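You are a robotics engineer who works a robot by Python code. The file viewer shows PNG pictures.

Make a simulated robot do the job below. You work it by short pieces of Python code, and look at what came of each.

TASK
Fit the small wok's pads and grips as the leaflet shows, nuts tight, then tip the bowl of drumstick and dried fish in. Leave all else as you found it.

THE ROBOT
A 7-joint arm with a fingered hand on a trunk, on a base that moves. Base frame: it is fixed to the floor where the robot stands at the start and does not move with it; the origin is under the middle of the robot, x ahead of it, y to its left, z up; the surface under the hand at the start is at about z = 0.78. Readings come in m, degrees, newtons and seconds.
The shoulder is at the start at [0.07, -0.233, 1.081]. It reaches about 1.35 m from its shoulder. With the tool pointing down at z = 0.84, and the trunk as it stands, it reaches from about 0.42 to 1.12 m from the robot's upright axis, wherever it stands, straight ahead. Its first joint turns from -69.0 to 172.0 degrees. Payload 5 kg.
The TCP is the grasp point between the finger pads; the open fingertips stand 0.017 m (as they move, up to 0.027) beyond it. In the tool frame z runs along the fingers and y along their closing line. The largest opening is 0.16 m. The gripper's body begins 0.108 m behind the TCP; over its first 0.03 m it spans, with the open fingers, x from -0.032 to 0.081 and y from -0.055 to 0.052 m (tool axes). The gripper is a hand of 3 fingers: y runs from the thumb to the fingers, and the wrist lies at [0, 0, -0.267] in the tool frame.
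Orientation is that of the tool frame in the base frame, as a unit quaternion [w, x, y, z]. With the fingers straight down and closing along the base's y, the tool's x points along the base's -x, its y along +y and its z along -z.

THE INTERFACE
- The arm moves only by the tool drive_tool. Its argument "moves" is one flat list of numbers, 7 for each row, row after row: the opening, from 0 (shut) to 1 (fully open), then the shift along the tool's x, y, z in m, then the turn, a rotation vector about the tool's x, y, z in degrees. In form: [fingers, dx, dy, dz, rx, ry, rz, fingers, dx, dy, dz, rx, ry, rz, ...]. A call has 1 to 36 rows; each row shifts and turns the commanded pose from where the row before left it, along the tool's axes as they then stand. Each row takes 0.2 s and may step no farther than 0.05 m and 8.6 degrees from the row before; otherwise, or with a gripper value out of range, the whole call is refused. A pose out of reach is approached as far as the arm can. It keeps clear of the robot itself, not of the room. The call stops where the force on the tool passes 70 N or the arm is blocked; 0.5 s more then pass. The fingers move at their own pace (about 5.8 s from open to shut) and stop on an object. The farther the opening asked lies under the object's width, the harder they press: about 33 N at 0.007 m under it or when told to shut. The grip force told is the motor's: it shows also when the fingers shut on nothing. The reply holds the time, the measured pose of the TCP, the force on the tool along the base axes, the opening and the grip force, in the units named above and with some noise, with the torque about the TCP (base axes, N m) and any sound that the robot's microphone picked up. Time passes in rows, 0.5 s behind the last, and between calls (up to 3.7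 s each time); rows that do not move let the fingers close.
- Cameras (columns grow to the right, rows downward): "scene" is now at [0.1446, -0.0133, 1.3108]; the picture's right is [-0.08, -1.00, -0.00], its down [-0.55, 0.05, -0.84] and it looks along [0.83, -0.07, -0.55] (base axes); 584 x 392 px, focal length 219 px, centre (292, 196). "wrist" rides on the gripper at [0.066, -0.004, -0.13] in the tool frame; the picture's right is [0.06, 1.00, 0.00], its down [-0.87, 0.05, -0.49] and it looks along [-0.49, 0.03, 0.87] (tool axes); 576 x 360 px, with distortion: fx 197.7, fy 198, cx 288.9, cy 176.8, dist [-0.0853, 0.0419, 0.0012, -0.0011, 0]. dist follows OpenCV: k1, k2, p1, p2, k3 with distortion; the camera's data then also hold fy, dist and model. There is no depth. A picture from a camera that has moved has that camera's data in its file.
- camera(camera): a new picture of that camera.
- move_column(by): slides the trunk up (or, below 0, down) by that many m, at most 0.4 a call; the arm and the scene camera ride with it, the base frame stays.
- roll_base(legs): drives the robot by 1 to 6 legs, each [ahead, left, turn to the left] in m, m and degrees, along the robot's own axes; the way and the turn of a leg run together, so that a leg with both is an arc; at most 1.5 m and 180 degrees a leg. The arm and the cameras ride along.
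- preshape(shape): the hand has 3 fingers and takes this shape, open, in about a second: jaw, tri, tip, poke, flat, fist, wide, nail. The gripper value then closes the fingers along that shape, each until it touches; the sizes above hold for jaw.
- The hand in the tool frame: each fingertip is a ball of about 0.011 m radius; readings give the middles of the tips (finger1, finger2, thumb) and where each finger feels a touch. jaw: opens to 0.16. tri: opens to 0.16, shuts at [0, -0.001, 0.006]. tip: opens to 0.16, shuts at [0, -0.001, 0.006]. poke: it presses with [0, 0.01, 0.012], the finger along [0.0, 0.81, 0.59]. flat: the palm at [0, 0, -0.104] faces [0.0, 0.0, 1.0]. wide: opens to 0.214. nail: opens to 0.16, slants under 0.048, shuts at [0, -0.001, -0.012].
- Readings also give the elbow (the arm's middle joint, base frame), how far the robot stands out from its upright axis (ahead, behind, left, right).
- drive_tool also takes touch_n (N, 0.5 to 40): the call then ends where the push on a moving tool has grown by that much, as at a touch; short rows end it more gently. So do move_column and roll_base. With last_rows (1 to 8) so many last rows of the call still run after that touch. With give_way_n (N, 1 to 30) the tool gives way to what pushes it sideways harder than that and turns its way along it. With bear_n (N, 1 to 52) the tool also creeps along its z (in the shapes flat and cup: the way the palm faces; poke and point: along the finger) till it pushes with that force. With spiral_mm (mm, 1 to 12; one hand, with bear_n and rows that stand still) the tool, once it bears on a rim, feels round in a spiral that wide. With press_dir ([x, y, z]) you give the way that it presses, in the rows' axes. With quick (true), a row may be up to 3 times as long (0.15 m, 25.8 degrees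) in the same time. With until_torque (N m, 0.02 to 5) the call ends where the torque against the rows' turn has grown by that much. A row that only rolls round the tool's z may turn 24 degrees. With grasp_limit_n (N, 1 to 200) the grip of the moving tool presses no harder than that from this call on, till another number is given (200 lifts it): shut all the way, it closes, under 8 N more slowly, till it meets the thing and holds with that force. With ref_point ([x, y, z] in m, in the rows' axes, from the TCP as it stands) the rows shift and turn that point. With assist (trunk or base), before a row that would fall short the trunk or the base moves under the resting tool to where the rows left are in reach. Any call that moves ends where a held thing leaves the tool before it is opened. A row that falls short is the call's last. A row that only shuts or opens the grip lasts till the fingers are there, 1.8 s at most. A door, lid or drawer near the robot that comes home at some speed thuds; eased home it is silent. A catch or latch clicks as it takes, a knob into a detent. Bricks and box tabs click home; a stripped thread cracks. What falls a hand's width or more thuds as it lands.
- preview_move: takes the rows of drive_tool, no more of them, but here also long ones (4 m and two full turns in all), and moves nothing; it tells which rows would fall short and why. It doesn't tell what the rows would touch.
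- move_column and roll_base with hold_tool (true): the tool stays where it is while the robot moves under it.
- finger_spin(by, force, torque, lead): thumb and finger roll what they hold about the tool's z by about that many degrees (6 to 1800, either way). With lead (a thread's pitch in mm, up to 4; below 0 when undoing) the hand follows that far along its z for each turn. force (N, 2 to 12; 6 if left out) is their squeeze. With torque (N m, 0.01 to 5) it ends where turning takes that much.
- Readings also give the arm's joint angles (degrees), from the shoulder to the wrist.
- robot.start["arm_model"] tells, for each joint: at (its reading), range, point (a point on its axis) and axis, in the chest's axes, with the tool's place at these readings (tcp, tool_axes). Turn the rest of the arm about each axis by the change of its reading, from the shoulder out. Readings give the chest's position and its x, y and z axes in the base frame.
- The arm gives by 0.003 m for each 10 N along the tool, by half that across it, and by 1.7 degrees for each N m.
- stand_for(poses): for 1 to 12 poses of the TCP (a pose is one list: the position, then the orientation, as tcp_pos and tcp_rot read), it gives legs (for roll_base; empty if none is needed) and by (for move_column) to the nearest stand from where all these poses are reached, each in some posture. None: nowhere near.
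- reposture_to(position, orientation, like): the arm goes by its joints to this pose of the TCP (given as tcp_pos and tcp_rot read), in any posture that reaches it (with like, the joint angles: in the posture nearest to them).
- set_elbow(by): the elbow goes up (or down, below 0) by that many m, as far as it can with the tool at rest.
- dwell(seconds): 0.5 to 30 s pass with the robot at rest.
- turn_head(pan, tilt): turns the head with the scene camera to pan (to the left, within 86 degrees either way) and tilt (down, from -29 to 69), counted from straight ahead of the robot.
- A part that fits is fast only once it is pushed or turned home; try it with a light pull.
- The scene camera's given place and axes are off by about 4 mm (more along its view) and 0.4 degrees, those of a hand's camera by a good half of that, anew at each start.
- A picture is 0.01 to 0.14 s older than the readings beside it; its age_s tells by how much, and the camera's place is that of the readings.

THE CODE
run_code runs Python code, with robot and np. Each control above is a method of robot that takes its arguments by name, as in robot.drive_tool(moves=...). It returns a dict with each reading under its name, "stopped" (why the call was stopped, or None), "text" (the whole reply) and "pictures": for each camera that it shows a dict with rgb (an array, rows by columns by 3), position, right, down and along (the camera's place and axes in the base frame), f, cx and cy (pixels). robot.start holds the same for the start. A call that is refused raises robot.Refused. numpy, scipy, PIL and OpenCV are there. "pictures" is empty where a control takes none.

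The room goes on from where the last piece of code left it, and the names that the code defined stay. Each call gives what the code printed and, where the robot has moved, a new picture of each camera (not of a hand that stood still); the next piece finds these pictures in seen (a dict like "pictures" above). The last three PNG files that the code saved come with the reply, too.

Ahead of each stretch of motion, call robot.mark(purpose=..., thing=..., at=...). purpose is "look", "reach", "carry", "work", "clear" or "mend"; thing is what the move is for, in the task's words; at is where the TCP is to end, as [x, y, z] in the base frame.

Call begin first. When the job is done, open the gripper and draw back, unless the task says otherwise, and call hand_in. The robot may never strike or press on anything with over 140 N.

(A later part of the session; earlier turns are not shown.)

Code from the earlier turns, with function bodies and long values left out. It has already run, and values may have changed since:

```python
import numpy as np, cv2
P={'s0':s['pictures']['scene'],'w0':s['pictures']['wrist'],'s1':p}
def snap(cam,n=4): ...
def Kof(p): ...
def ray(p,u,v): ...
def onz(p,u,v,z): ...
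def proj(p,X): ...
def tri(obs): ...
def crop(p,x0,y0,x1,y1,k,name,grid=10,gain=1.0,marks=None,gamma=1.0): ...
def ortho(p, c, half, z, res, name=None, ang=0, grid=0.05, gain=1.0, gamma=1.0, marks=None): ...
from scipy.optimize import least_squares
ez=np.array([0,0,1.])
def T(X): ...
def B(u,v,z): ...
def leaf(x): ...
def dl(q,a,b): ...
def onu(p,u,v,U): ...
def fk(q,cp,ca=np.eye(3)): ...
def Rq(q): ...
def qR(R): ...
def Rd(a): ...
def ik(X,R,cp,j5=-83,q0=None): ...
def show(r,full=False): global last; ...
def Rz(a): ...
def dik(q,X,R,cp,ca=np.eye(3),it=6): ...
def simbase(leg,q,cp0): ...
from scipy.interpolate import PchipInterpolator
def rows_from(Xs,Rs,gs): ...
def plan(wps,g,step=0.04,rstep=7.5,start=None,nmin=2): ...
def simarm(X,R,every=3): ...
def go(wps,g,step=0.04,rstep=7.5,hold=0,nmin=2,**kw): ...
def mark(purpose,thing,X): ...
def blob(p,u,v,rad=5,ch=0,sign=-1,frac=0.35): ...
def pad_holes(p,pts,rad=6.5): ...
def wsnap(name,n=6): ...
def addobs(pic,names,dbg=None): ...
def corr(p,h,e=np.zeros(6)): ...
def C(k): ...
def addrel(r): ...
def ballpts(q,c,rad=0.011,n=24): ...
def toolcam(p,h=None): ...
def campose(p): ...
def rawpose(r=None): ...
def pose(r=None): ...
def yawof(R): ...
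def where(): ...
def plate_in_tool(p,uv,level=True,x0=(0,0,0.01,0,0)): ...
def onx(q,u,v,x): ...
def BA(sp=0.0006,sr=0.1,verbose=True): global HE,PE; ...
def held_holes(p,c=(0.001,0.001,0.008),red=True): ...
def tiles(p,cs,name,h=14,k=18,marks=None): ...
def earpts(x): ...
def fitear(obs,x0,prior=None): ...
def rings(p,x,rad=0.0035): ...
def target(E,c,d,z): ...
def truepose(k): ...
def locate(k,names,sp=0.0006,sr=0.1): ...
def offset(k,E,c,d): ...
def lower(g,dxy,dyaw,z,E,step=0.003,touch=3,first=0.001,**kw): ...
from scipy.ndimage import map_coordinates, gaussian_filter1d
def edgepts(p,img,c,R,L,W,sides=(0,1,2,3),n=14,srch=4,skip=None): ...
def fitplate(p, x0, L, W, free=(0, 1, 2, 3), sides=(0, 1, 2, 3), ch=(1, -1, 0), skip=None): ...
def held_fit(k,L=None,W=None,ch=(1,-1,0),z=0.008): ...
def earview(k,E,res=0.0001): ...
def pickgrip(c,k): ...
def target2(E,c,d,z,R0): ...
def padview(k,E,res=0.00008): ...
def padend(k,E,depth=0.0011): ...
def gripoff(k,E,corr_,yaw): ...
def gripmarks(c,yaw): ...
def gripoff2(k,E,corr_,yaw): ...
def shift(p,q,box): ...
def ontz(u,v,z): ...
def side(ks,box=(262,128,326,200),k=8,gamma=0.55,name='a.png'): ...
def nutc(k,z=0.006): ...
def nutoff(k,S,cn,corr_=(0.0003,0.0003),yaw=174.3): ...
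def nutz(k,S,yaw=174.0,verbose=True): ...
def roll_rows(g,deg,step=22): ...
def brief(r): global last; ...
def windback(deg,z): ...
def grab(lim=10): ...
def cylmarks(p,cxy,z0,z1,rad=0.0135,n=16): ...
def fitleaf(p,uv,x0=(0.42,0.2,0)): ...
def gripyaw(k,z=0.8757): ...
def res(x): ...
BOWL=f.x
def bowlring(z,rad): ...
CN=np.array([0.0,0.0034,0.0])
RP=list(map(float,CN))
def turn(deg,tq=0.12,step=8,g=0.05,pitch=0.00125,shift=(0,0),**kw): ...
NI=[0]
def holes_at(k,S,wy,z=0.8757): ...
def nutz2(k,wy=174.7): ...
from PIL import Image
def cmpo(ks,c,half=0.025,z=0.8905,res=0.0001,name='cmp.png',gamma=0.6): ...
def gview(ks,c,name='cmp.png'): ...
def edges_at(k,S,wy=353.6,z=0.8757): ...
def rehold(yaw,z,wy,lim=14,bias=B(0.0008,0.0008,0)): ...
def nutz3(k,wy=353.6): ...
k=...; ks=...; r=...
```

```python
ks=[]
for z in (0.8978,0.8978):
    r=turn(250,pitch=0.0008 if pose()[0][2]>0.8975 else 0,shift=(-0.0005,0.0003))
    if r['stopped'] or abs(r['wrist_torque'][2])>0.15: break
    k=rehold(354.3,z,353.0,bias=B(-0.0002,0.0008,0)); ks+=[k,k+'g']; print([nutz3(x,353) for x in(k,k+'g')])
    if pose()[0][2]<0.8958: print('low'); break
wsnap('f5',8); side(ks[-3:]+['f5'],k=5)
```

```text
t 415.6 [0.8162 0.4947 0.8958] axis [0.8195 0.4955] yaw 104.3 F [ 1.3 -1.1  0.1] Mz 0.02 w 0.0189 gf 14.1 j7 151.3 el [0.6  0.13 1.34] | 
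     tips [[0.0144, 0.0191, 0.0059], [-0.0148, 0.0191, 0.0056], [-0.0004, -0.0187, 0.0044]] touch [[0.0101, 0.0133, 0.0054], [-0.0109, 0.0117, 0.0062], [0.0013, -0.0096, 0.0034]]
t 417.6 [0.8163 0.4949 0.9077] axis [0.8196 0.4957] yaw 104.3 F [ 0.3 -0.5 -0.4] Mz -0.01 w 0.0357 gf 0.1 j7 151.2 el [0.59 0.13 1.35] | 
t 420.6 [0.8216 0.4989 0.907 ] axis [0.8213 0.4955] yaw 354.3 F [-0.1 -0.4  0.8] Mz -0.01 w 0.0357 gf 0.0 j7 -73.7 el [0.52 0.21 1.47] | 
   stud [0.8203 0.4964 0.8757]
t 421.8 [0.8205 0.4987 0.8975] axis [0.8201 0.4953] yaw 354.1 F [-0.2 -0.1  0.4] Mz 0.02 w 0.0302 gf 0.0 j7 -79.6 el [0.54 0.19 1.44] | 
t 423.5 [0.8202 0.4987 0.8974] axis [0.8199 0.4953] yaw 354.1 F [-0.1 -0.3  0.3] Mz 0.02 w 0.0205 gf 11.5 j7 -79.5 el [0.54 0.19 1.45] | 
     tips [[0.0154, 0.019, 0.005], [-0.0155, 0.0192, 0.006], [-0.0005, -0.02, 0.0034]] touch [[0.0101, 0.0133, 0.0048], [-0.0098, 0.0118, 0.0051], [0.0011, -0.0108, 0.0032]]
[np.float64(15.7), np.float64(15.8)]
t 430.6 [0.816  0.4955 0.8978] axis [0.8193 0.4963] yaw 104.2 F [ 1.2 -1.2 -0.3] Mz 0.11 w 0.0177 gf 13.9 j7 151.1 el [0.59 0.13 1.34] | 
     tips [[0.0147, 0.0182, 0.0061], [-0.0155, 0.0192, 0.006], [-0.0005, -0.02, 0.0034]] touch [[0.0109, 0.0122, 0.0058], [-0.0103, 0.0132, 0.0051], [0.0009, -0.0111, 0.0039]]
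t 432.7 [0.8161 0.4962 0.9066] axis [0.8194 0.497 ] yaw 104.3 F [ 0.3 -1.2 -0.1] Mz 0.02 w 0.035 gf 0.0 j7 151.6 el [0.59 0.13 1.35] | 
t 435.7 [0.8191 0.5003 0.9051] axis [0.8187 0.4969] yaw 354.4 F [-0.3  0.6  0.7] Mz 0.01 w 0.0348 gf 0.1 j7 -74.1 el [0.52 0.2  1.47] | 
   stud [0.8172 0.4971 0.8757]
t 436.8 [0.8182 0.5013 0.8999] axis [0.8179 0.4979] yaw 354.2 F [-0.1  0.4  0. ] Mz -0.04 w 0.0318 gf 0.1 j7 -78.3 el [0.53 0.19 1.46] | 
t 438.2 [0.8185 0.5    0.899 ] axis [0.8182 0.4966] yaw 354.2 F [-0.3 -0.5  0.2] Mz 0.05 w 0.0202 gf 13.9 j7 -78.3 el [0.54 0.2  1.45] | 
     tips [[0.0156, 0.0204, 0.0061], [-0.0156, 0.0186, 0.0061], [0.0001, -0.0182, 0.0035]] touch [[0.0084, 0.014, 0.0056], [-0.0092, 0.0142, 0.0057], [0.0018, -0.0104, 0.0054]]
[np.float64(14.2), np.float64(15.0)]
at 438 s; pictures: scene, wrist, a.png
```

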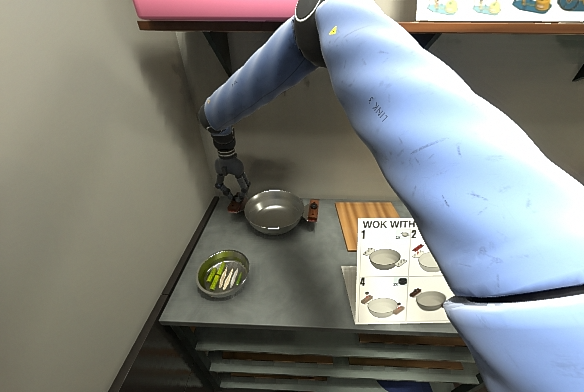

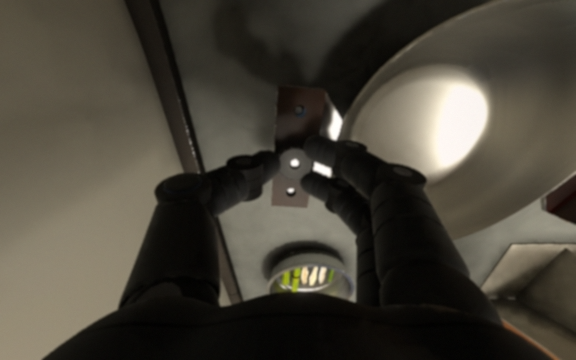

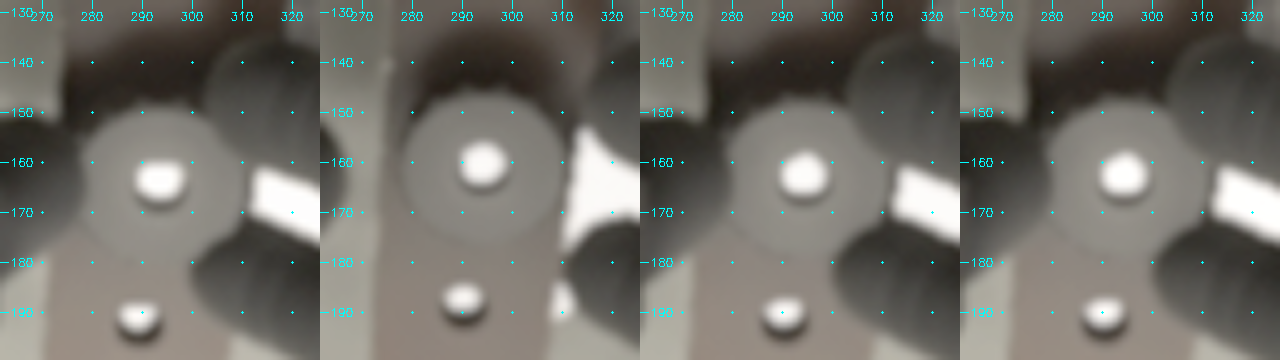

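```python
rows=[0.05,0,0,0.0005,0,0,0]+[0.05,0,0,0.0005,0,0,1.5]+[0.05,0,0,0,0,0,3.0]*20
r=robot.drive_tool(moves=rows,ref_point=RP,until_torque=0.42,grasp_limit_n=25); brief(r); print(r['fingertips'],r.get('touch'),r['wrist_torque'])
wsnap('f6',8); cmpo(['f5','f6'],B(0.8175,0.4965,0.89)); side(['w_a','w_b','f5','f6'],k=5)
```

```text
t 445.4 [0.8209 0.4956 0.8988] axis [0.8177 0.4943] yaw 293.3 F [ 0.5 -2.1  4. ] Mz 0.36 w 0.0198 gf 25.2 j7 -34.5 el [0.59 0.14 1.38] | 
[[0.0145, 0.0158, 0.0056], [-0.0156, 0.0186, 0.0061], [-0.0005, -0.0188, 0.0032]] [[0.0089, 0.0131, 0.0049], [-0.0099, 0.0142, 0.0061], [-0.0019, -0.0101, 0.0042]] [0.03, 0.02, 0.36]
at 445 s; pictures: scene, wrist, cmp.png, a.png
```

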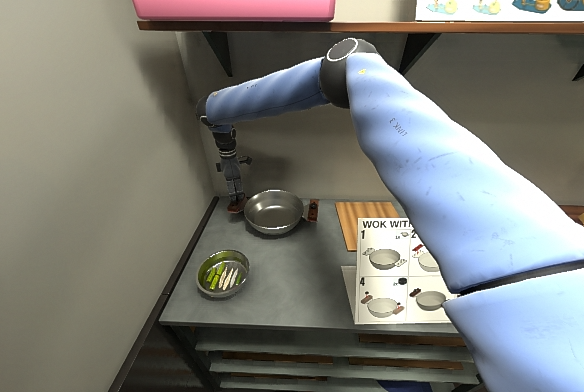

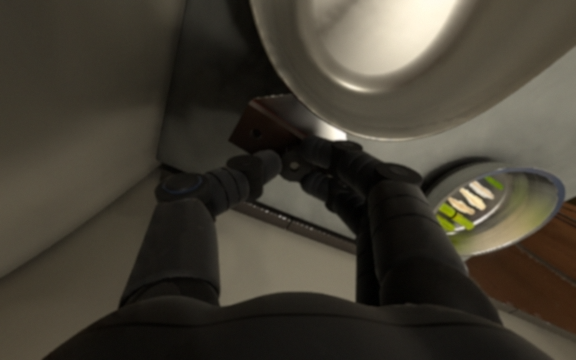

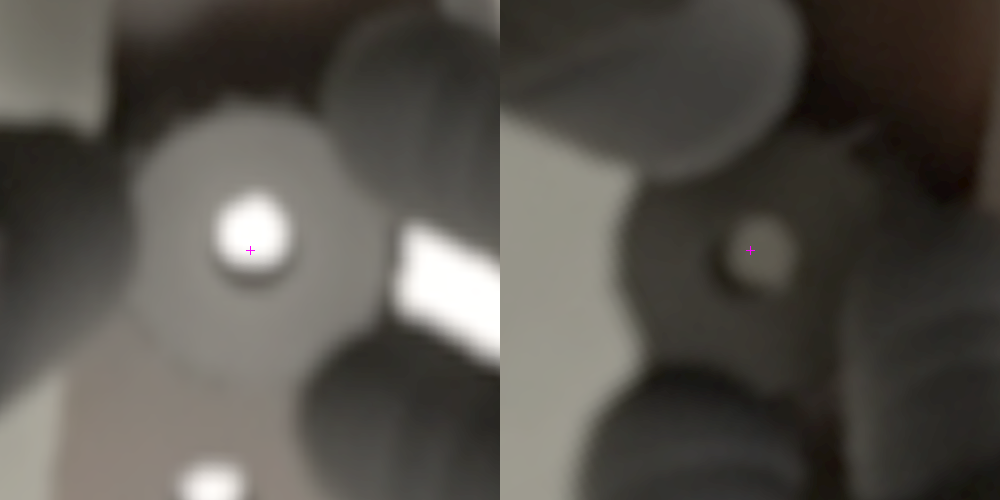

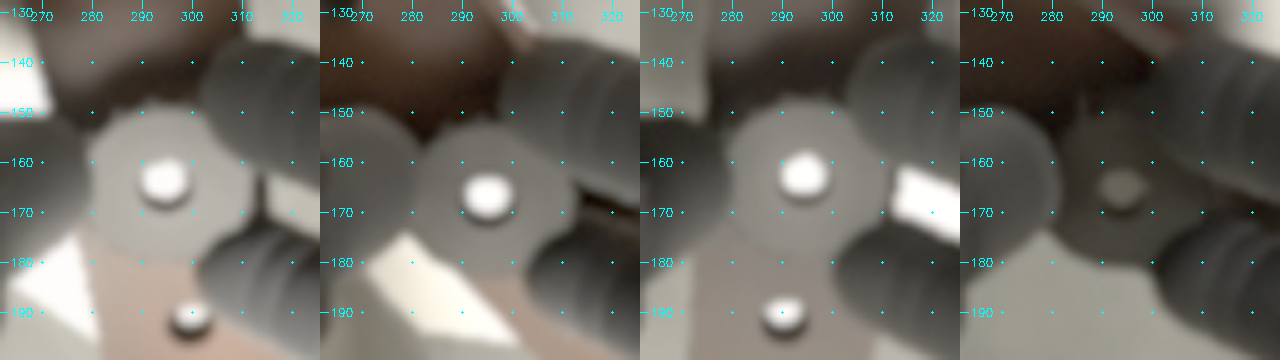

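```python
X,R=pose(); sh=R.T@B(-0.0005,-0.0005,0)
rows=[0.05,float(sh[0]),float(sh[1]),-0.0005,0,0,1.5]+[0.05,0,0,0,0,0,2.5]*11+[0.05,0,0,0,0,0,1.0]
r=robot.drive_tool(moves=rows,ref_point=RP,until_torque=0.24,grasp_limit_n=28); brief(r); print(r['fingertips'],r.get('touch'),r['wrist_torque'])
wsnap('f7',8); cmpo(['f5','f6','f7'],B(0.8175,0.4965,0.89),gamma=0.45); print(robot.camera(camera='wrist').keys())
```

```text
t 450.4 [0.8223 0.4943 0.899 ] axis [0.8189 0.4945] yaw 265.3 F [ 1.7 -2.9 -0.3] Mz 0.5 w 0.018 gf 27.9 j7 -9.3 el [0.59 0.13 1.35] | stopped in row 13: the torque grew by the amount asked; the commanded pose is now the meas
[[0.0147, 0.0152, 0.0056], [-0.0149, 0.0205, 0.0057], [-0.0005, -0.0188, 0.0032]] [[0.0094, 0.0112, 0.0049], [-0.0115, 0.0139, 0.0058], [0.0001, -0.0103, 0.0051]] [-0.01, -0.05, 0.5]
dict_keys(['stopped', 'text', 'taken', 'pictures'])
at 450 s; pictures: scene, wrist, cmp.png
```

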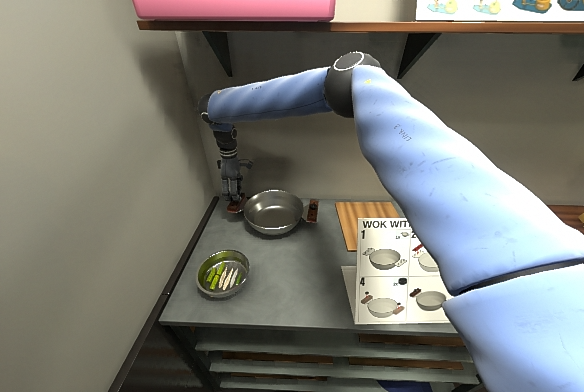

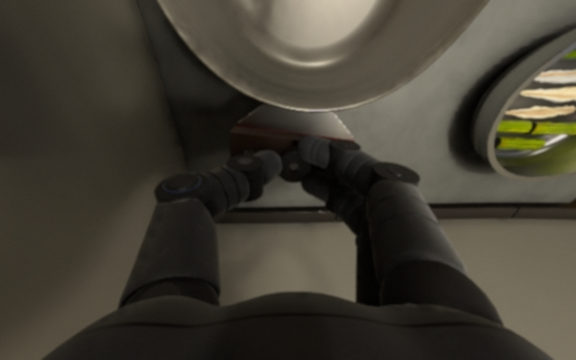

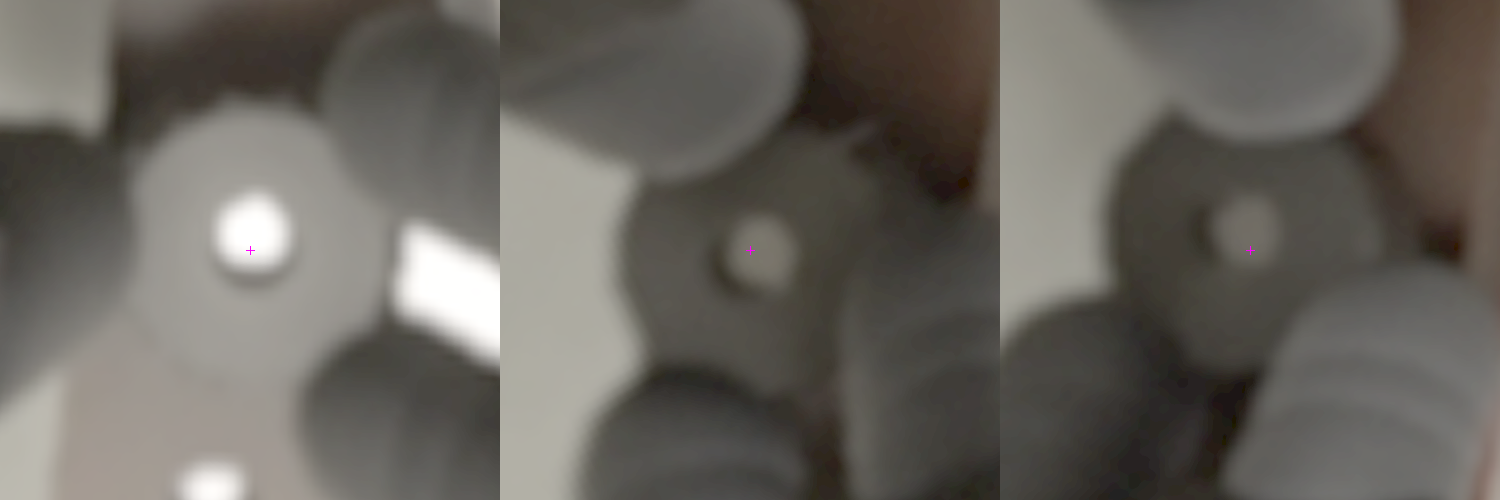

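```python
print(robot.start['arm_model'])
q=np.array(last['joint angles']);x,_r,pts=fk(q,last['chest position'],last['chest axes']); print(np.round(T(np.array(pts)),3))
print(BOWL)
ps=snap('scene',8);P['s_c']=ps
th=np.radians(np.arange(0,360,15))
def circ(u,v,z,r): return np.array([B(u+r*np.cos(t),v+r*np.sin(t),z) for t in th])
crop(ps,185,235,265,310,11,'a.png',marks=proj(ps,circ(0.514,0.474,0.824,0.082)))
crop(C('f6'),405,140,576,270,6,'b.png',marks=proj(C('f6'),circ(0.514,0.474,0.824,0.082)),gamma=0.7)
crop(C('f0'),250,220,365,305,9,'c.png',marks=proj(C('f0'),circ(0.514,0.474,0.824,0.082)),gamma=0.7)
```

```text
{'at': [129.34, 51.64, -114.68, 122.46, -83.74, 23.43, 66.9], 'range': [[-66.0, 170.0], [-23.0, 147.0], [-147.0, 147.0], [2.0, 144.0], [-84.0, 84.0], [-115.0, 115.0], [-172.0, 172.0]], 'point': [[0.0661, -0.1403, 0.0014], [0.0661, -0.2283, 0.0018], [0.1467, -0.3601, 0.069], [0.3655, -0.6464, 0.2306], [0.5801, -0.2797, 0.2013], [0.6151, -0.2952, 0.1152], [0.6154, -0.2956, 0.0602]], 'axis': [[0.0, -1.0, 0.0046], [0.6367, -0.0035, -0.7711], [0.4785, -0.7824, 0.3987], [-0.326, 0.2632, 0.908], [0.8413, -0.3572, 0.4057], [0.393, 0.9195, -0.0054], [0.006, -0.0084, -0.9999]], 'slides': [False, False, False, False, False, False, False], 'tcp': [0.6167, -0.2974, -0.1515], 'tool_axes': [[-1.0, 0.0006, -0.006], [0.0007, 1.0, -0.0084], [0.006, -0.0084, -0.9999]]}
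[[0.048 0.101 1.209]
 [0.063 0.014 1.209]
 [0.223 0.041 1.256]
 [0.594 0.136 1.351]
 [0.777 0.508 1.252]
 [0.816 0.499 1.167]
 [0.816 0.499 1.112]]
[0.513  0.4744 0.8262 0.0832]
at 450 s; pictures: a.png, b.png, c.png
```

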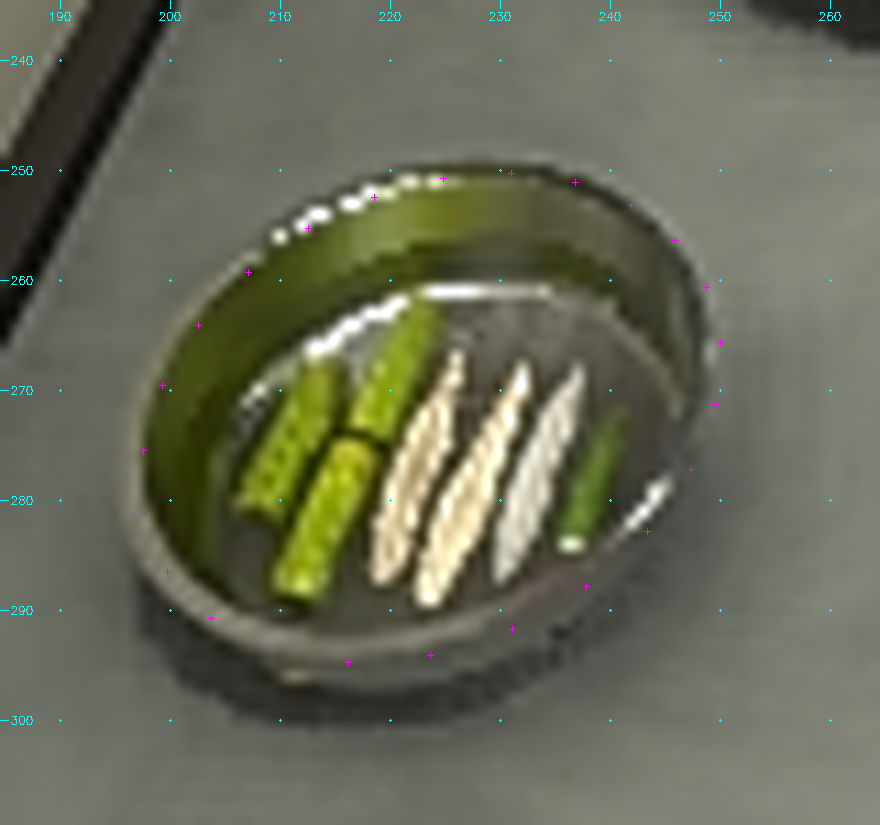

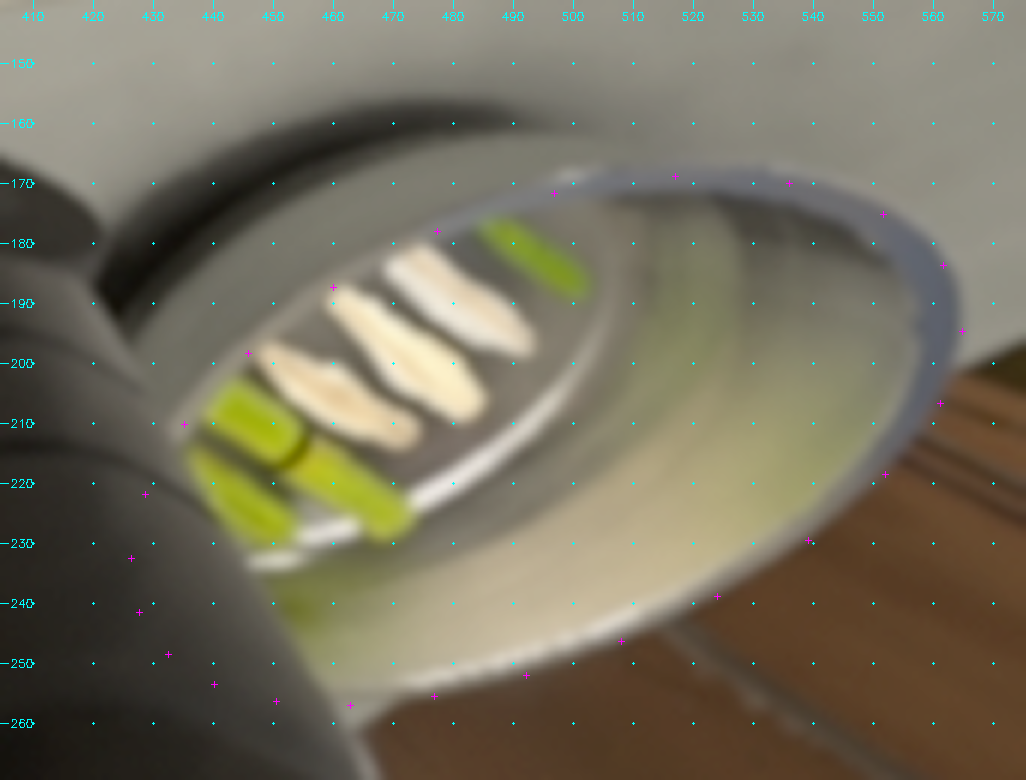

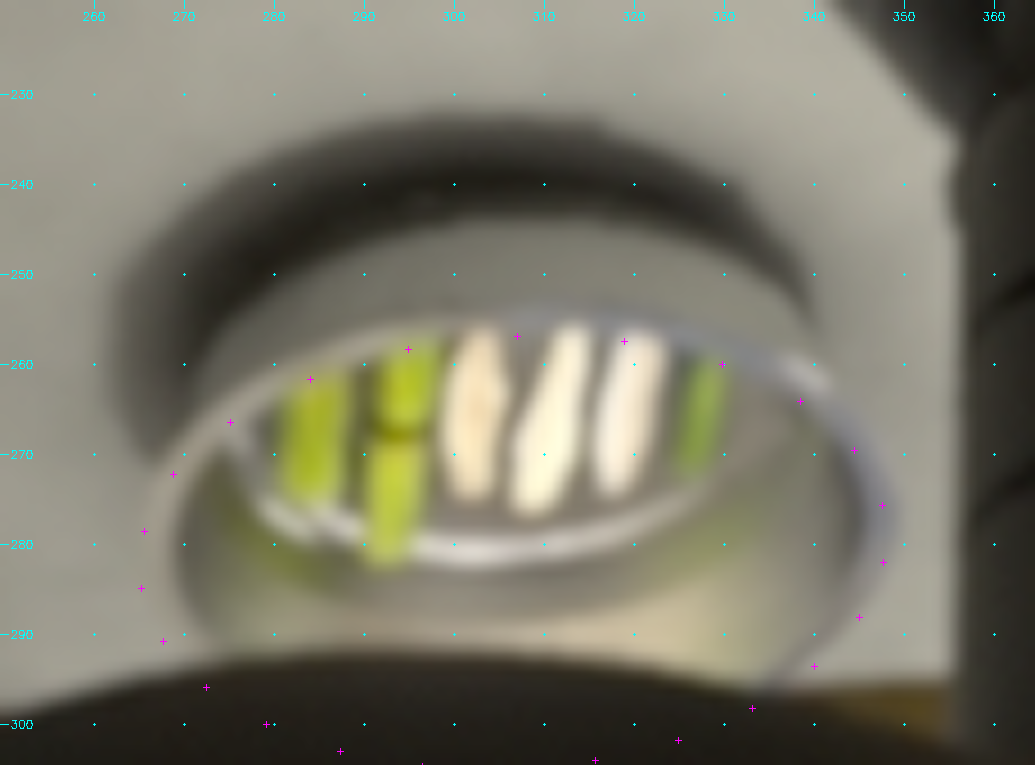

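```python
bc=B(0.514,0.474,0.805); L=[]
for k,p in P.items():
    if p['rgb'].shape[0]!=360: continue
    d=bc-p['position']; 
    ca=d@p['along']/np.linalg.norm(d)
    if ca<0.55: continue
    uv=proj(C(k),bc)[0]
    if 25<uv[0]<550 and 20<uv[1]<335: L.append((round(float(np.degrees(np.arcsin(-d[2]/np.linalg.norm(d)))),1),k,uv.round(),round(float(np.linalg.norm(d)),2)))
L.sort(key=lambda x:x[0]); print(L[:45])
ims=[]
for el,k,uv,d in L[:24]:
    a=Image.fromarray(P[k]['rgb']).crop((int(uv[0]-55),int(uv[1]-40),int(uv[0]+55),int(uv[1]+40))).resize((220,160),Image.BICUBIC); a=np.array(a); cv2.putText(a,'%s %.0f'%(k,el),(2,12),0,0.45,(0,255,255),1); ims.append(a)
Image.fromarray(np.vstack([np.hstack(ims[i:i+6]) for i in range(0,24,6)])).save('a.png')
```

```text
[(25.1, 'w_c', array([339., 307.]), 0.52), (25.2, 'w60', array([449., 279.]), 0.48), (25.2, 'w_b', array([285., 310.]), 0.52), (25.3, 'w66', array([221., 304.]), 0.52), (25.3, 'w68', array([363., 303.]), 0.52), (25.5, 'w69', array([384., 297.]), 0.51), (25.7, 'w54', array([125., 275.]), 0.51), (25.7, 'w70', array([186., 293.]), 0.51), (25.7, 'w_a', array([186., 293.]), 0.51), (26.0, 'w53', array([128., 274.]), 0.51), (26.0, 'w57', array([126., 272.]), 0.5), (26.1, 'w65', array([140., 278.]), 0.5), (26.1, 'r1g', array([141., 278.]), 0.5), (26.1, 'r2g', array([141., 277.]), 0.5), (26.2, 'r3g', array([141., 277.]), 0.5), (26.5, 'w59', array([347., 300.]), 0.5), (26.5, 'r4g', array([128., 270.]), 0.5), (27.0, 'r3', array([145., 271.]), 0.51), (27.0, 'r4', array([131., 268.]), 0.5), (27.1, 'r1', array([142., 273.]), 0.51), (27.1, 'r2', array([144., 272.]), 0.51), (27.8, 'w64', array([148., 268.]), 0.51), (28.6, 'w58', array([149., 266.]), 0.52), (30.6, 'r8g', array([308., 285.]), 0.44), (30.8, 'r7g', array([308., 284.]),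 0.43), (30.8, 'r9g', array([308., 285.]), 0.43), (30.9, 'r5g', array([309., 286.]), 0.43), (31.0, 'r6g', array([308., 284.]), 0.43), (31.1, 'r10g', array([308., 284.]), 0.43), (31.1, 'f5', array([308., 284.]), 0.43), (31.4, 'f2', array([308., 283.]), 0.43), (31.7, 'r8', array([305., 281.]), 0.44), (31.8, 'f1', array([307., 280.]), 0.44), (31.8, 'f3', array([377., 267.]), 0.43), (31.8, 'r9', array([307., 280.]), 0.44), (31.8, 'r10', array([308., 281.]), 0.44), (32.1, 'r6', array([306., 282.]), 0.43), (32.2, 'r7', array([308., 278.]), 0.44), (32.3, 'r5', array([307., 278.]), 0.44), (33.1, 'f0', array([306., 275.]), 0.45), (33.6, 'f6', array([474., 211.]), 0.41), (34.8, 'w4', array([487., 191.]), 0.43), (35.5, 'w0', array([482., 189.]), 0.42), (35.5, 'w1', array([482., 189.]), 0.42)]
at 450 s; pictures: a.png
```

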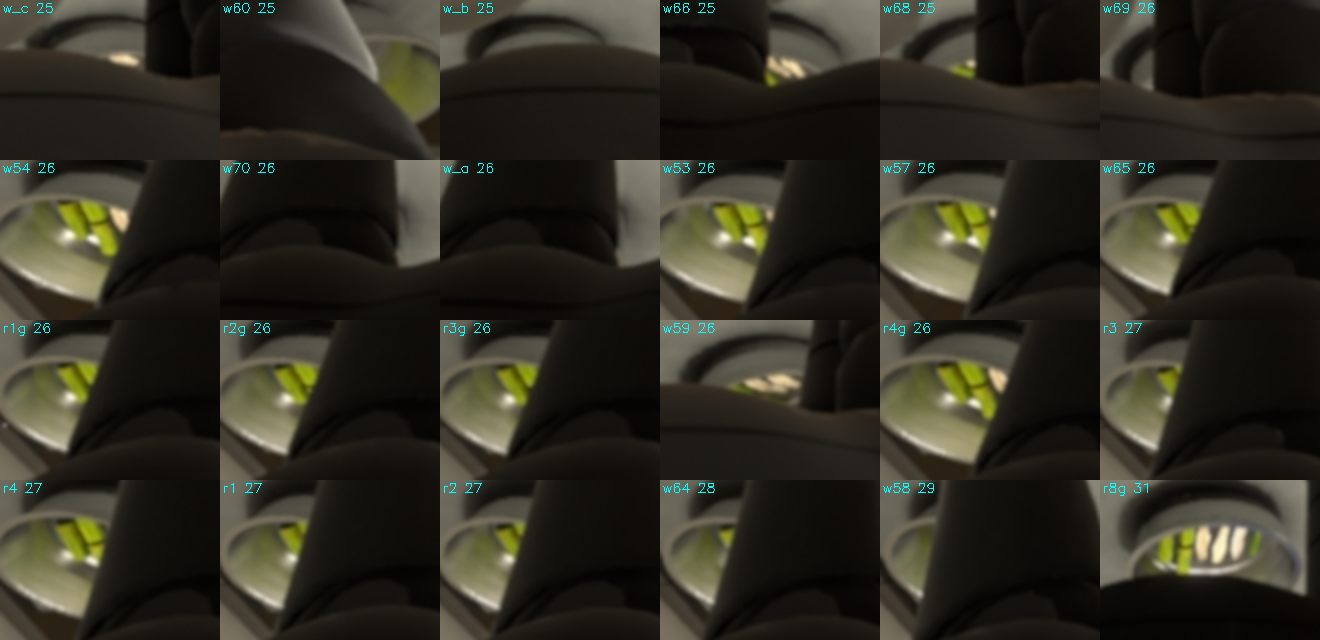

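```python
rim={'f0':[(265.4,278.9),(268.9,270.6),(276.2,263.7),(286.2,258.6),(299.5,254.6),(311.7,253.7),(325,254.8),(338.4,258.9),(346.2,266.2),(349.5,276.7),(346.2,286.2),(338.4,294.5),(267.3,286.2)],
'f6':[(432.8,210.3),(446.2,196.2),(459.5,185.3),(477.8,175),(499.5,167.5),(521.2,166.5),(541.2,169.5),(557.8,178.7),(564.8,192.8),(560.3,206.2),(551.2,217.8),(523.7,238.2),(492,250.8),(471.2,254.8)],
's_c':[(195.4,280),(198.1,269.5),(202.7,262.2),(210,255.4),(219,250.9),(229,249.2),(239,251.3),(246.3,256.8),(249.2,265.4),(200,288.6),(207.2,293),(216.3,294.2)]}
low={'f0':[(276.2,257.3),(286.2,249),(297.3,244.8),(309.5,243.6),(321.7,244.8),(332.8,249.5),(339.5,255)],'f6':[(427.8,195.3),(441.2,180.3),(457.8,169.5),(474.5,162.8),(491.2,161.2)],'s_c':[(202.7,293.1),(210.9,296.6),(219,297),(228.1,295)]}
def CP(k): return P[k] if k[0]=='s' else C(k)
def fitc(D,x0):
    ps={k:CP(k) for k in D}
    def e(x): return [np.linalg.norm(T(onz(ps[k],u,v,x[2]))[:2]-x[:2])-x[3] for k in D for u,v in D[k]]
    f=least_squares(e,x0); print(f.x,np.std(f.fun)); return f.x
BR=fitc(rim,[0.514,0.474,0.824,0.082]); BL_=fitc(low,[0.514,0.474,0.79,0.07])
for z in(0.78,0.785,0.79,0.795,0.80):
    print(z,[np.round([np.linalg.norm(T(onz(CP(k),u,v,z))[:2]-BR[:2])*1e3 for u,v in low[k]]) for k in low])
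crop(C('r2'),85,222,195,315,9,'a.png',marks=proj(C('r2'),np.vstack([circ(*BR),circ(*BL_)])),gamma=0.6)
crop(C('w0'),425,130,560,250,7,'b.png',marks=proj(C('w0'),np.vstack([circ(*BR),circ(*BL_)])),gamma=0.7)
```

```text
[0.5167 0.4741 0.823  0.084 ] 0.00245404787782727
[0.5187 0.4736 0.8015 0.0824] 0.0028155798439563184
0.78 [array([65., 62., 62., 63., 67., 71., 77.]), array([60., 61., 64., 69., 72.]), array([83., 74., 68., 63.])]
0.785 [array([67., 67., 68., 69., 72., 74., 77.]), array([65., 66., 69., 72., 74.]), array([84., 76., 70., 67.])]
0.79 [array([69., 72., 74., 75., 76., 77., 79.]), array([70., 72., 73., 75., 75.]), array([84., 78., 73., 70.])]
0.795 [array([72., 77., 79., 80., 81., 80., 80.]), array([75., 77., 78., 79., 78.]), array([85., 79., 76., 73.])]
0.8 [array([76., 82., 85., 86., 86., 84., 83.]), array([80., 83., 83., 83., 81.]), array([86., 81., 78., 76.])]
at 450 s; pictures: a.png, b.png
```

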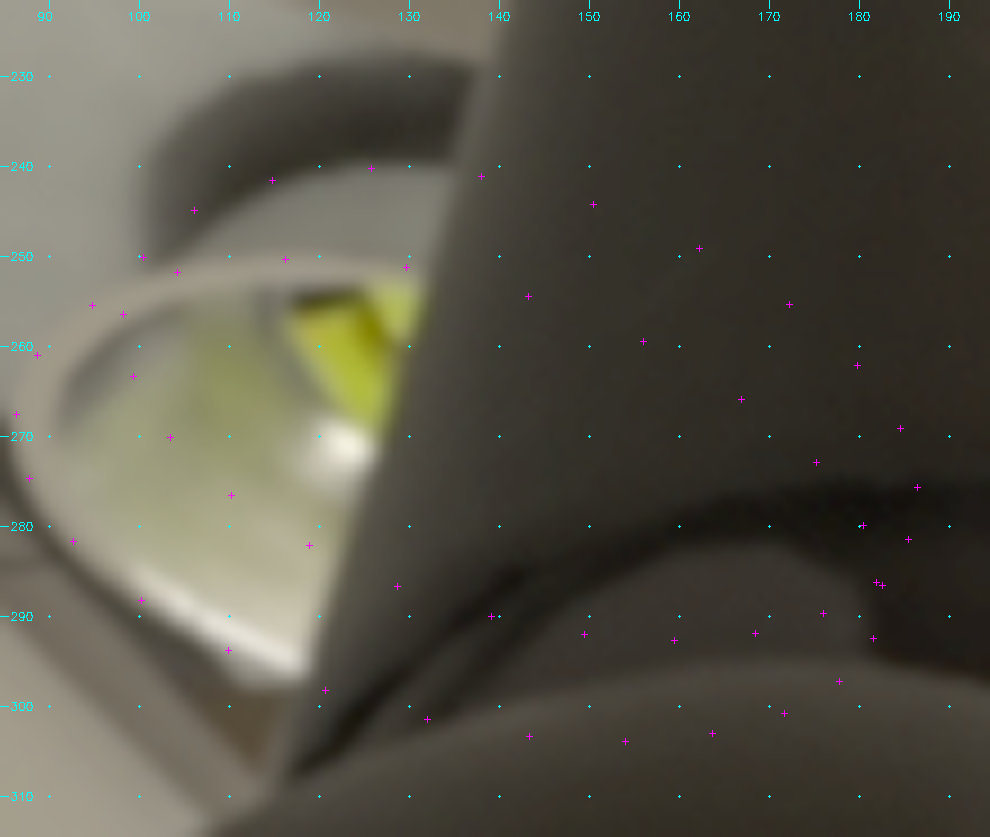

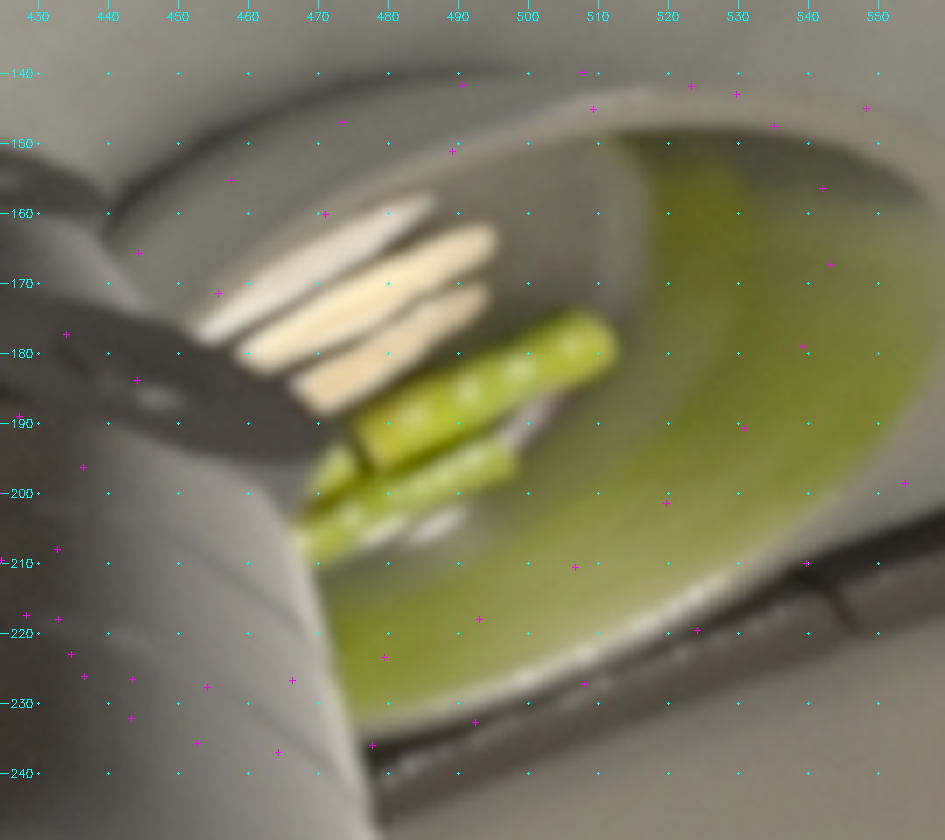

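```python
def Rt(h,al,rho=0):
    hv=B(np.cos(np.radians(h)),np.sin(np.radians(h)),0);a=np.radians(al)
    z=np.sin(a)*hv-np.cos(a)*ez;x=np.cos(a)*hv+np.sin(a)*ez
    return np.stack([x,np.cross(z,x),z],1)@Rz(rho)
def leafpts(L):
    bl,tl,tr=[np.array(x) for x in L];return np.array([bl+(tl-bl)*a+(tr-tl)*b for a in np.linspace(0,1,12) for b in np.linspace(0,1,18)])
LP1=leafpts([(0.385,0.076,0.78),(0.5366,0.0845,1.044),(0.5602,-0.3368,1.044)]);LP0=leafpts([(0.4257,0.2326,0.78),(0.5776,0.2322,1.044),(0.5764,-0.1897,1.044)])
BRK=np.array([[u,v,1.44-(u-0.80)/0.195*0.125] for v in(0.506,-0.105) for u in np.linspace(0.8,0.995,10)])
def clear(q,cp,ca,LP):
    x,R,pts=fk(q,cp,ca);pts=T(pts);x=T(x);z=T(R[:,2]);S=[]
    for a,b,r_ in((pts[2],pts[3],0.06),(pts[3],pts[4],0.05),(pts[4],pts[5],0.05),(pts[5],x-0.12*z,0.055)):
        S+=[np.r_[a+(b-a)*t,r_] for t in np.linspace(0,1,10)]
    S.append(np.r_[x+T(R@[0.06,0,-0.13]),0.03]);S=np.array(S);c=S[:,:3];r_=S[:,3]
    return dict(leaf=(np.linalg.norm(c[:,None]-LP,axis=2).min(1)-r_).min(),shelf=(np.hypot(np.maximum(0,0.70-c[:,0]),np.maximum(0,1.44-c[:,2]))-r_).min(),brk=(np.linalg.norm(c[:,None]-BRK,axis=2).min(1)-r_).min(),wall=min((0.635-c[:,1]-r_).min(),(0.995-c[:,0]-r_).min()),table=(c[:,2]-0.78-r_).min())
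def sim2(Xs,Rs,q=None,LP=LP1,cp=None,tag=''):
    q=np.array(last['joint angles'] if q is None else q,float);ca=last['chest axes'];cp=last['chest position'] if cp is None else cp;m={};er=0;Q=[]
    for X,R in zip(Xs,Rs):
        q=dik(q,X,R,cp,ca,3);x,R_,pts=fk(q,cp,ca);er=max(er,np.linalg.norm(x-X));Q.append(q)
        for k,v in clear(q,cp,ca,LP).items(): m[k]=round(float(min(m.get(k,9),v)),3)
    print(tag,q.round(),'el',T(pts[3]).round(2),'w5',T(pts[4]).round(2),'err %.3f'%er,'dq %.0f'%np.abs(np.diff(Q,axis=0)).max(),m);return q
X,R=pose();BC=B(0.5155,0.474,0.807)
for h in(5,25,45):
    al=52;Rg=Rt(h,al);print('h',h)
    _,X1,R1=plan([(B(0.72,0.45,0.96),Rt(h,10,60)),(BC+[0,0,0.085],Rg),(BC,Rg)],1,start=(X+[0,0,0.015],R));q=sim2(X1,R1,tag=' grasp')
    _,X2,R2=plan([(BC+[0,0,0.07],Rg),(B(0.70,0.40,0.92),Rt(h,al,5)),(B(0.80,0.35,0.93),Rt(h,al+5,70)),(B(0.79,0.33,0.93),Rt(h,75,160))],1,start=(BC,Rg));q=sim2(X2,R2,q,tag=' pour ')
```

```text
h 5
 grasp [ 113.  -23. -130.  123.  -84.  -33.  -23.] el [0.49 0.34 1.38] w5 [0.28 0.49 1.05] err 0.023 dq 4 {'leaf': 0.229, 'shelf': 0.048, 'brk': 0.107, 'wall': 0.081, 'table': 0.054}
 pour  [ 117.   -6. -146.  118.  -84.  -59.  130.] el [0.55 0.19 1.43] w5 [0.49 0.37 1.05] err 0.023 dq 15 {'leaf': 0.145, 'shelf': 0.055, 'brk': 0.166, 'wall': 0.092, 'table': 0.054}
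h 25
 grasp [ 116.  -23. -135.  130.  -72.  -51.  -35.] el [0.48 0.34 1.4 ] w5 [0.28 0.43 1.04] err 0.000 dq 6 {'leaf': 0.229, 'shelf': 0.044, 'brk': 0.106, 'wall': 0.081, 'table': 0.046}
 pour  [  89.   42. -119.  124.   25.  -64.  -27.] el [ 0.56 -0.26  1.18] w5 [0.55 0.13 1.  ] err 0.000 dq 9 {'leaf': -0.033, 'shelf': 0.069, 'brk': 0.168, 'wall': 0.146, 'table': 0.046}
h 45
 grasp [ 106.    7. -132.  133.  -32.  -64. -111.] el [0.61 0.07 1.34] w5 [0.4  0.31 1.06] err 0.000 dq 8 {'leaf': 0.141, 'shelf': 0.04, 'brk': 0.104, 'wall': 0.081, 'table': 0.046}
 pour  [  84.   52. -109.  121.   11.  -34.  -29.] el [ 0.5  -0.33  1.16] w5 [0.59 0.06 1.01] err 0.000 dq 8 {'leaf': -0.026, 'shelf': 0.056, 'brk': 0.162, 'wall': 0.173, 'table': 0.046}
at 450 s; pictures: none, as the robot has not moved
```

```python
def path(keys,step=0.035,rstep=7.0):
    # keys: (u,v,z,h,al,rho), smooth in these parameters
    K=np.array(keys,float);seg=[max(np.linalg.norm(b[:3]-a[:3])/step,np.linalg.norm(b[3:]-a[3:])/rstep,1e-3) for a,b in zip(K,K[1:])]
    S=np.r_[0,np.cumsum(np.array(seg)**0.8)];f=PchipInterpolator(S,K)
    for n in range(3,200):
        t=(np.arange(n)+.5)/n; w=np.minimum(1,np.minimum(t,1-t)/min(0.5,2.0/n)); k=f(np.r_[0,np.cumsum(w)]/w.sum()*S[-1])
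        Xs=[B(*a[:3]) for a in k];Rs=[Rt(*a[3:]) for a in k];rows=np.array(rows_from(Xs,Rs,[0]*(n+1))).reshape(-1,7)
        if np.linalg.norm(rows[:,1:4],axis=1).max()<=step and np.linalg.norm(rows[:,4:],axis=1).max()<=rstep: return Xs,Rs
x0=T(X)
for r0 in(0,180):
  for h,h2 in((45,70),(50,85),(60,95)):
    al=54;print('r0',r0,'h',h,h2)
    X1,R1=path([(x0[0],x0[1],0.915,h,0,h+360-265),(0.70,0.46,0.94,h,12,(h+95)*0.65+r0*0.35),(0.50,0.455,0.88,h,al,r0),(0.5155,0.474,0.807,h,al,r0)]);q=sim2(X1,R1,tag=' grasp')
    X2,R2=path([(0.5155,0.474,0.807,h,al,r0),(0.525,0.47,0.87,h,al,r0),(0.62,0.42,0.91,(h+h2)/2,al,r0),(0.74,0.34,0.915,h2,al,r0)]);q=sim2(X2,R2,q,tag=' carry')
    X2,R2=path([(0.74,0.34,0.915,h2,al,r0),(0.78,0.33,0.93,h2,al+5,r0+80),(0.80,0.30,0.93,h2,73,r0+160)]);q=sim2(X2,R2,q,tag=' pour ')
```

```text
r0 0 h 45 70
 grasp [ 102.   11. -130.  134.  -29.  -67. -119.] el [0.62 0.04 1.3 ] w5 [0.4  0.3  1.05] err 0.000 dq 7 {'leaf': 0.108, 'shelf': 0.055, 'brk': 0.106, 'wall': 0.08, 'table': 0.043}
 carry [ 115.   42. -138.  117.   -1.   -5. -172.] el [ 0.53 -0.26  1.37] w5 [0.65 0.06 1.13] err 0.000 dq 16 {'leaf': 0.049, 'shelf': 0.061, 'brk': 0.16, 'wall': 0.175, 'table': 0.043}
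 pour  [  91.   56. -114.  110.    4.    5.  -29.] el [ 0.48 -0.36  1.2 ] w5 [ 0.68 -0.02  1.04] err 0.000 dq 6 {'leaf': 0.027, 'shelf': 0.128, 'brk': 0.233, 'wall': 0.164, 'table': 0.104}
r0 0 h 50 85
 grasp [  96.   20. -126.  134.  -15.  -63. -146.] el [ 0.62 -0.06  1.24] w5 [0.43 0.26 1.03] err 0.000 dq 7 {'leaf': 0.037, 'shelf': 0.055, 'brk': 0.106, 'wall': 0.08, 'table': 0.043}
 carry [ 121.   33. -147.  109.    9.   13. -172.] el [ 0.54 -0.19  1.43] w5 [0.7  0.09 1.15] err 0.041 dq 15 {'leaf': 0.037, 'shelf': 0.093, 'brk': 0.17, 'wall': 0.18, 'table': 0.043}
 pour  [  94.   53. -117.  101.    5.   25.  -31.] el [ 0.5  -0.34  1.22] w5 [ 0.73 -0.03  1.04] err 0.041 dq 6 {'leaf': 0.058, 'shelf': 0.094, 'brk': 0.181, 'wall': 0.13, 'table': 0.104}
r0 0 h 60 95
 grasp [  91.   28. -124.  133.   -6.  -52. -168.] el [ 0.61 -0.13  1.2 ] w5 [0.45 0.22 1.01] err 0.000 dq 7 {'leaf': -0.002, 'shelf': 0.055, 'brk': 0.106, 'wall': 0.08, 'table': 0.043}
 carry [ 120.   28. -147.  101.   13.   26. -172.] el [ 0.55 -0.15  1.44] w5 [0.75 0.11 1.16] err 0.077 dq 15 {'leaf': -0.002, 'shelf': 0.073, 'brk': 0.16, 'wall': 0.157, 'table': 0.043}
 pour  [  92.   50. -114.   95.   -0.   38.  -35.] el [ 0.51 -0.32  1.21] w5 [ 0.77 -0.03  1.04] err 0.077 dq 6 {'leaf': 0.068, 'shelf': 0.073, 'brk': 0.16, 'wall': 0.109, 'table': 0.104}
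r0 180 h 45 70
 grasp [  87.   21. -114.  134.  -38.  -69.   48.] el [ 0.62 -0.06  1.17] w5 [0.41 0.29 1.04] err 0.000 dq 11 {'leaf': 0.016, 'shelf': 0.058, 'brk': 0.106, 'wall': 0.08, 'table': 0.025}
 carry [  90.   52. -101.  117.  -26.   -6.   -1.] el [ 0.51 -0.33  1.2 ] w5 [0.65 0.06 1.13] err 0.000 dq 16 {'leaf': 0.016, 'shelf': 0.17, 'brk': 0.224, 'wall': 0.175, 'table': 0.025}
 pour  [ 67.  57. -80. 110. -14.   4. 143.] el [ 0.45 -0.38  1.08] w5 [ 0.68 -0.02  1.04] err 0.000 dq 6 {'leaf': -0.03, 'shelf': 0.244, 'brk': 0.297, 'wall': 0.179, 'table': 0.13}
r0 180 h 50 85
 grasp [  80.   29. -108.  134.  -26.  -64.   24.] el [ 0.6  -0.13  1.1 ] w5 [0.43 0.25 1.02] err 0.000 dq 10 {'leaf': -0.023, 'shelf': 0.058, 'brk': 0.106, 'wall': 0.08, 'table': 0.025}
 carry [ 90.  51. -99. 110. -28.  11. -13.] el [ 0.51 -0.32  1.2 ] w5 [0.7  0.05 1.13] err 0.000 dq 12 {'leaf': -0.023, 'shelf': 0.216, 'brk': 0.264, 'wall': 0.18, 'table': 0.025}
 pour  [ 64.  54. -73. 101. -25.  23. 135.] el [ 0.46 -0.35  1.07] w5 [ 0.74 -0.03  1.05] err 0.000 dq 6 {'leaf': -0.032, 'shelf': 0.241, 'brk': 0.277, 'wall': 0.15, 'table': 0.13}
r0 180 h 60 95
 grasp [  75.   35. -104.  133.  -20.  -52.    6.] el [ 0.57 -0.19  1.08] w5 [0.45 0.21 1.  ] err 0.000 dq 9 {'leaf': -0.031, 'shelf': 0.059, 'brk': 0.106, 'wall': 0.08, 'table': 0.025}
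 carry [  90.   49. -100.  104.  -31.   22.  -20.] el [ 0.53 -0.31  1.21] w5 [0.73 0.06 1.13] err 0.000 dq 12 {'leaf': -0.031, 'shelf': 0.229, 'brk': 0.265, 'wall': 0.181, 'table': 0.025}
 pour  [ 65.  50. -69.  94. -36.  34. 127.] el [ 0.48 -0.33  1.06] w5 [ 0.78 -0.02  1.06] err 0.000 dq 6 {'leaf': -0.036, 'shelf': 0.229, 'brk': 0.259, 'wall': 0.118, 'table': 0.13}
at 450 s; pictures: none, as the robot has not moved
```

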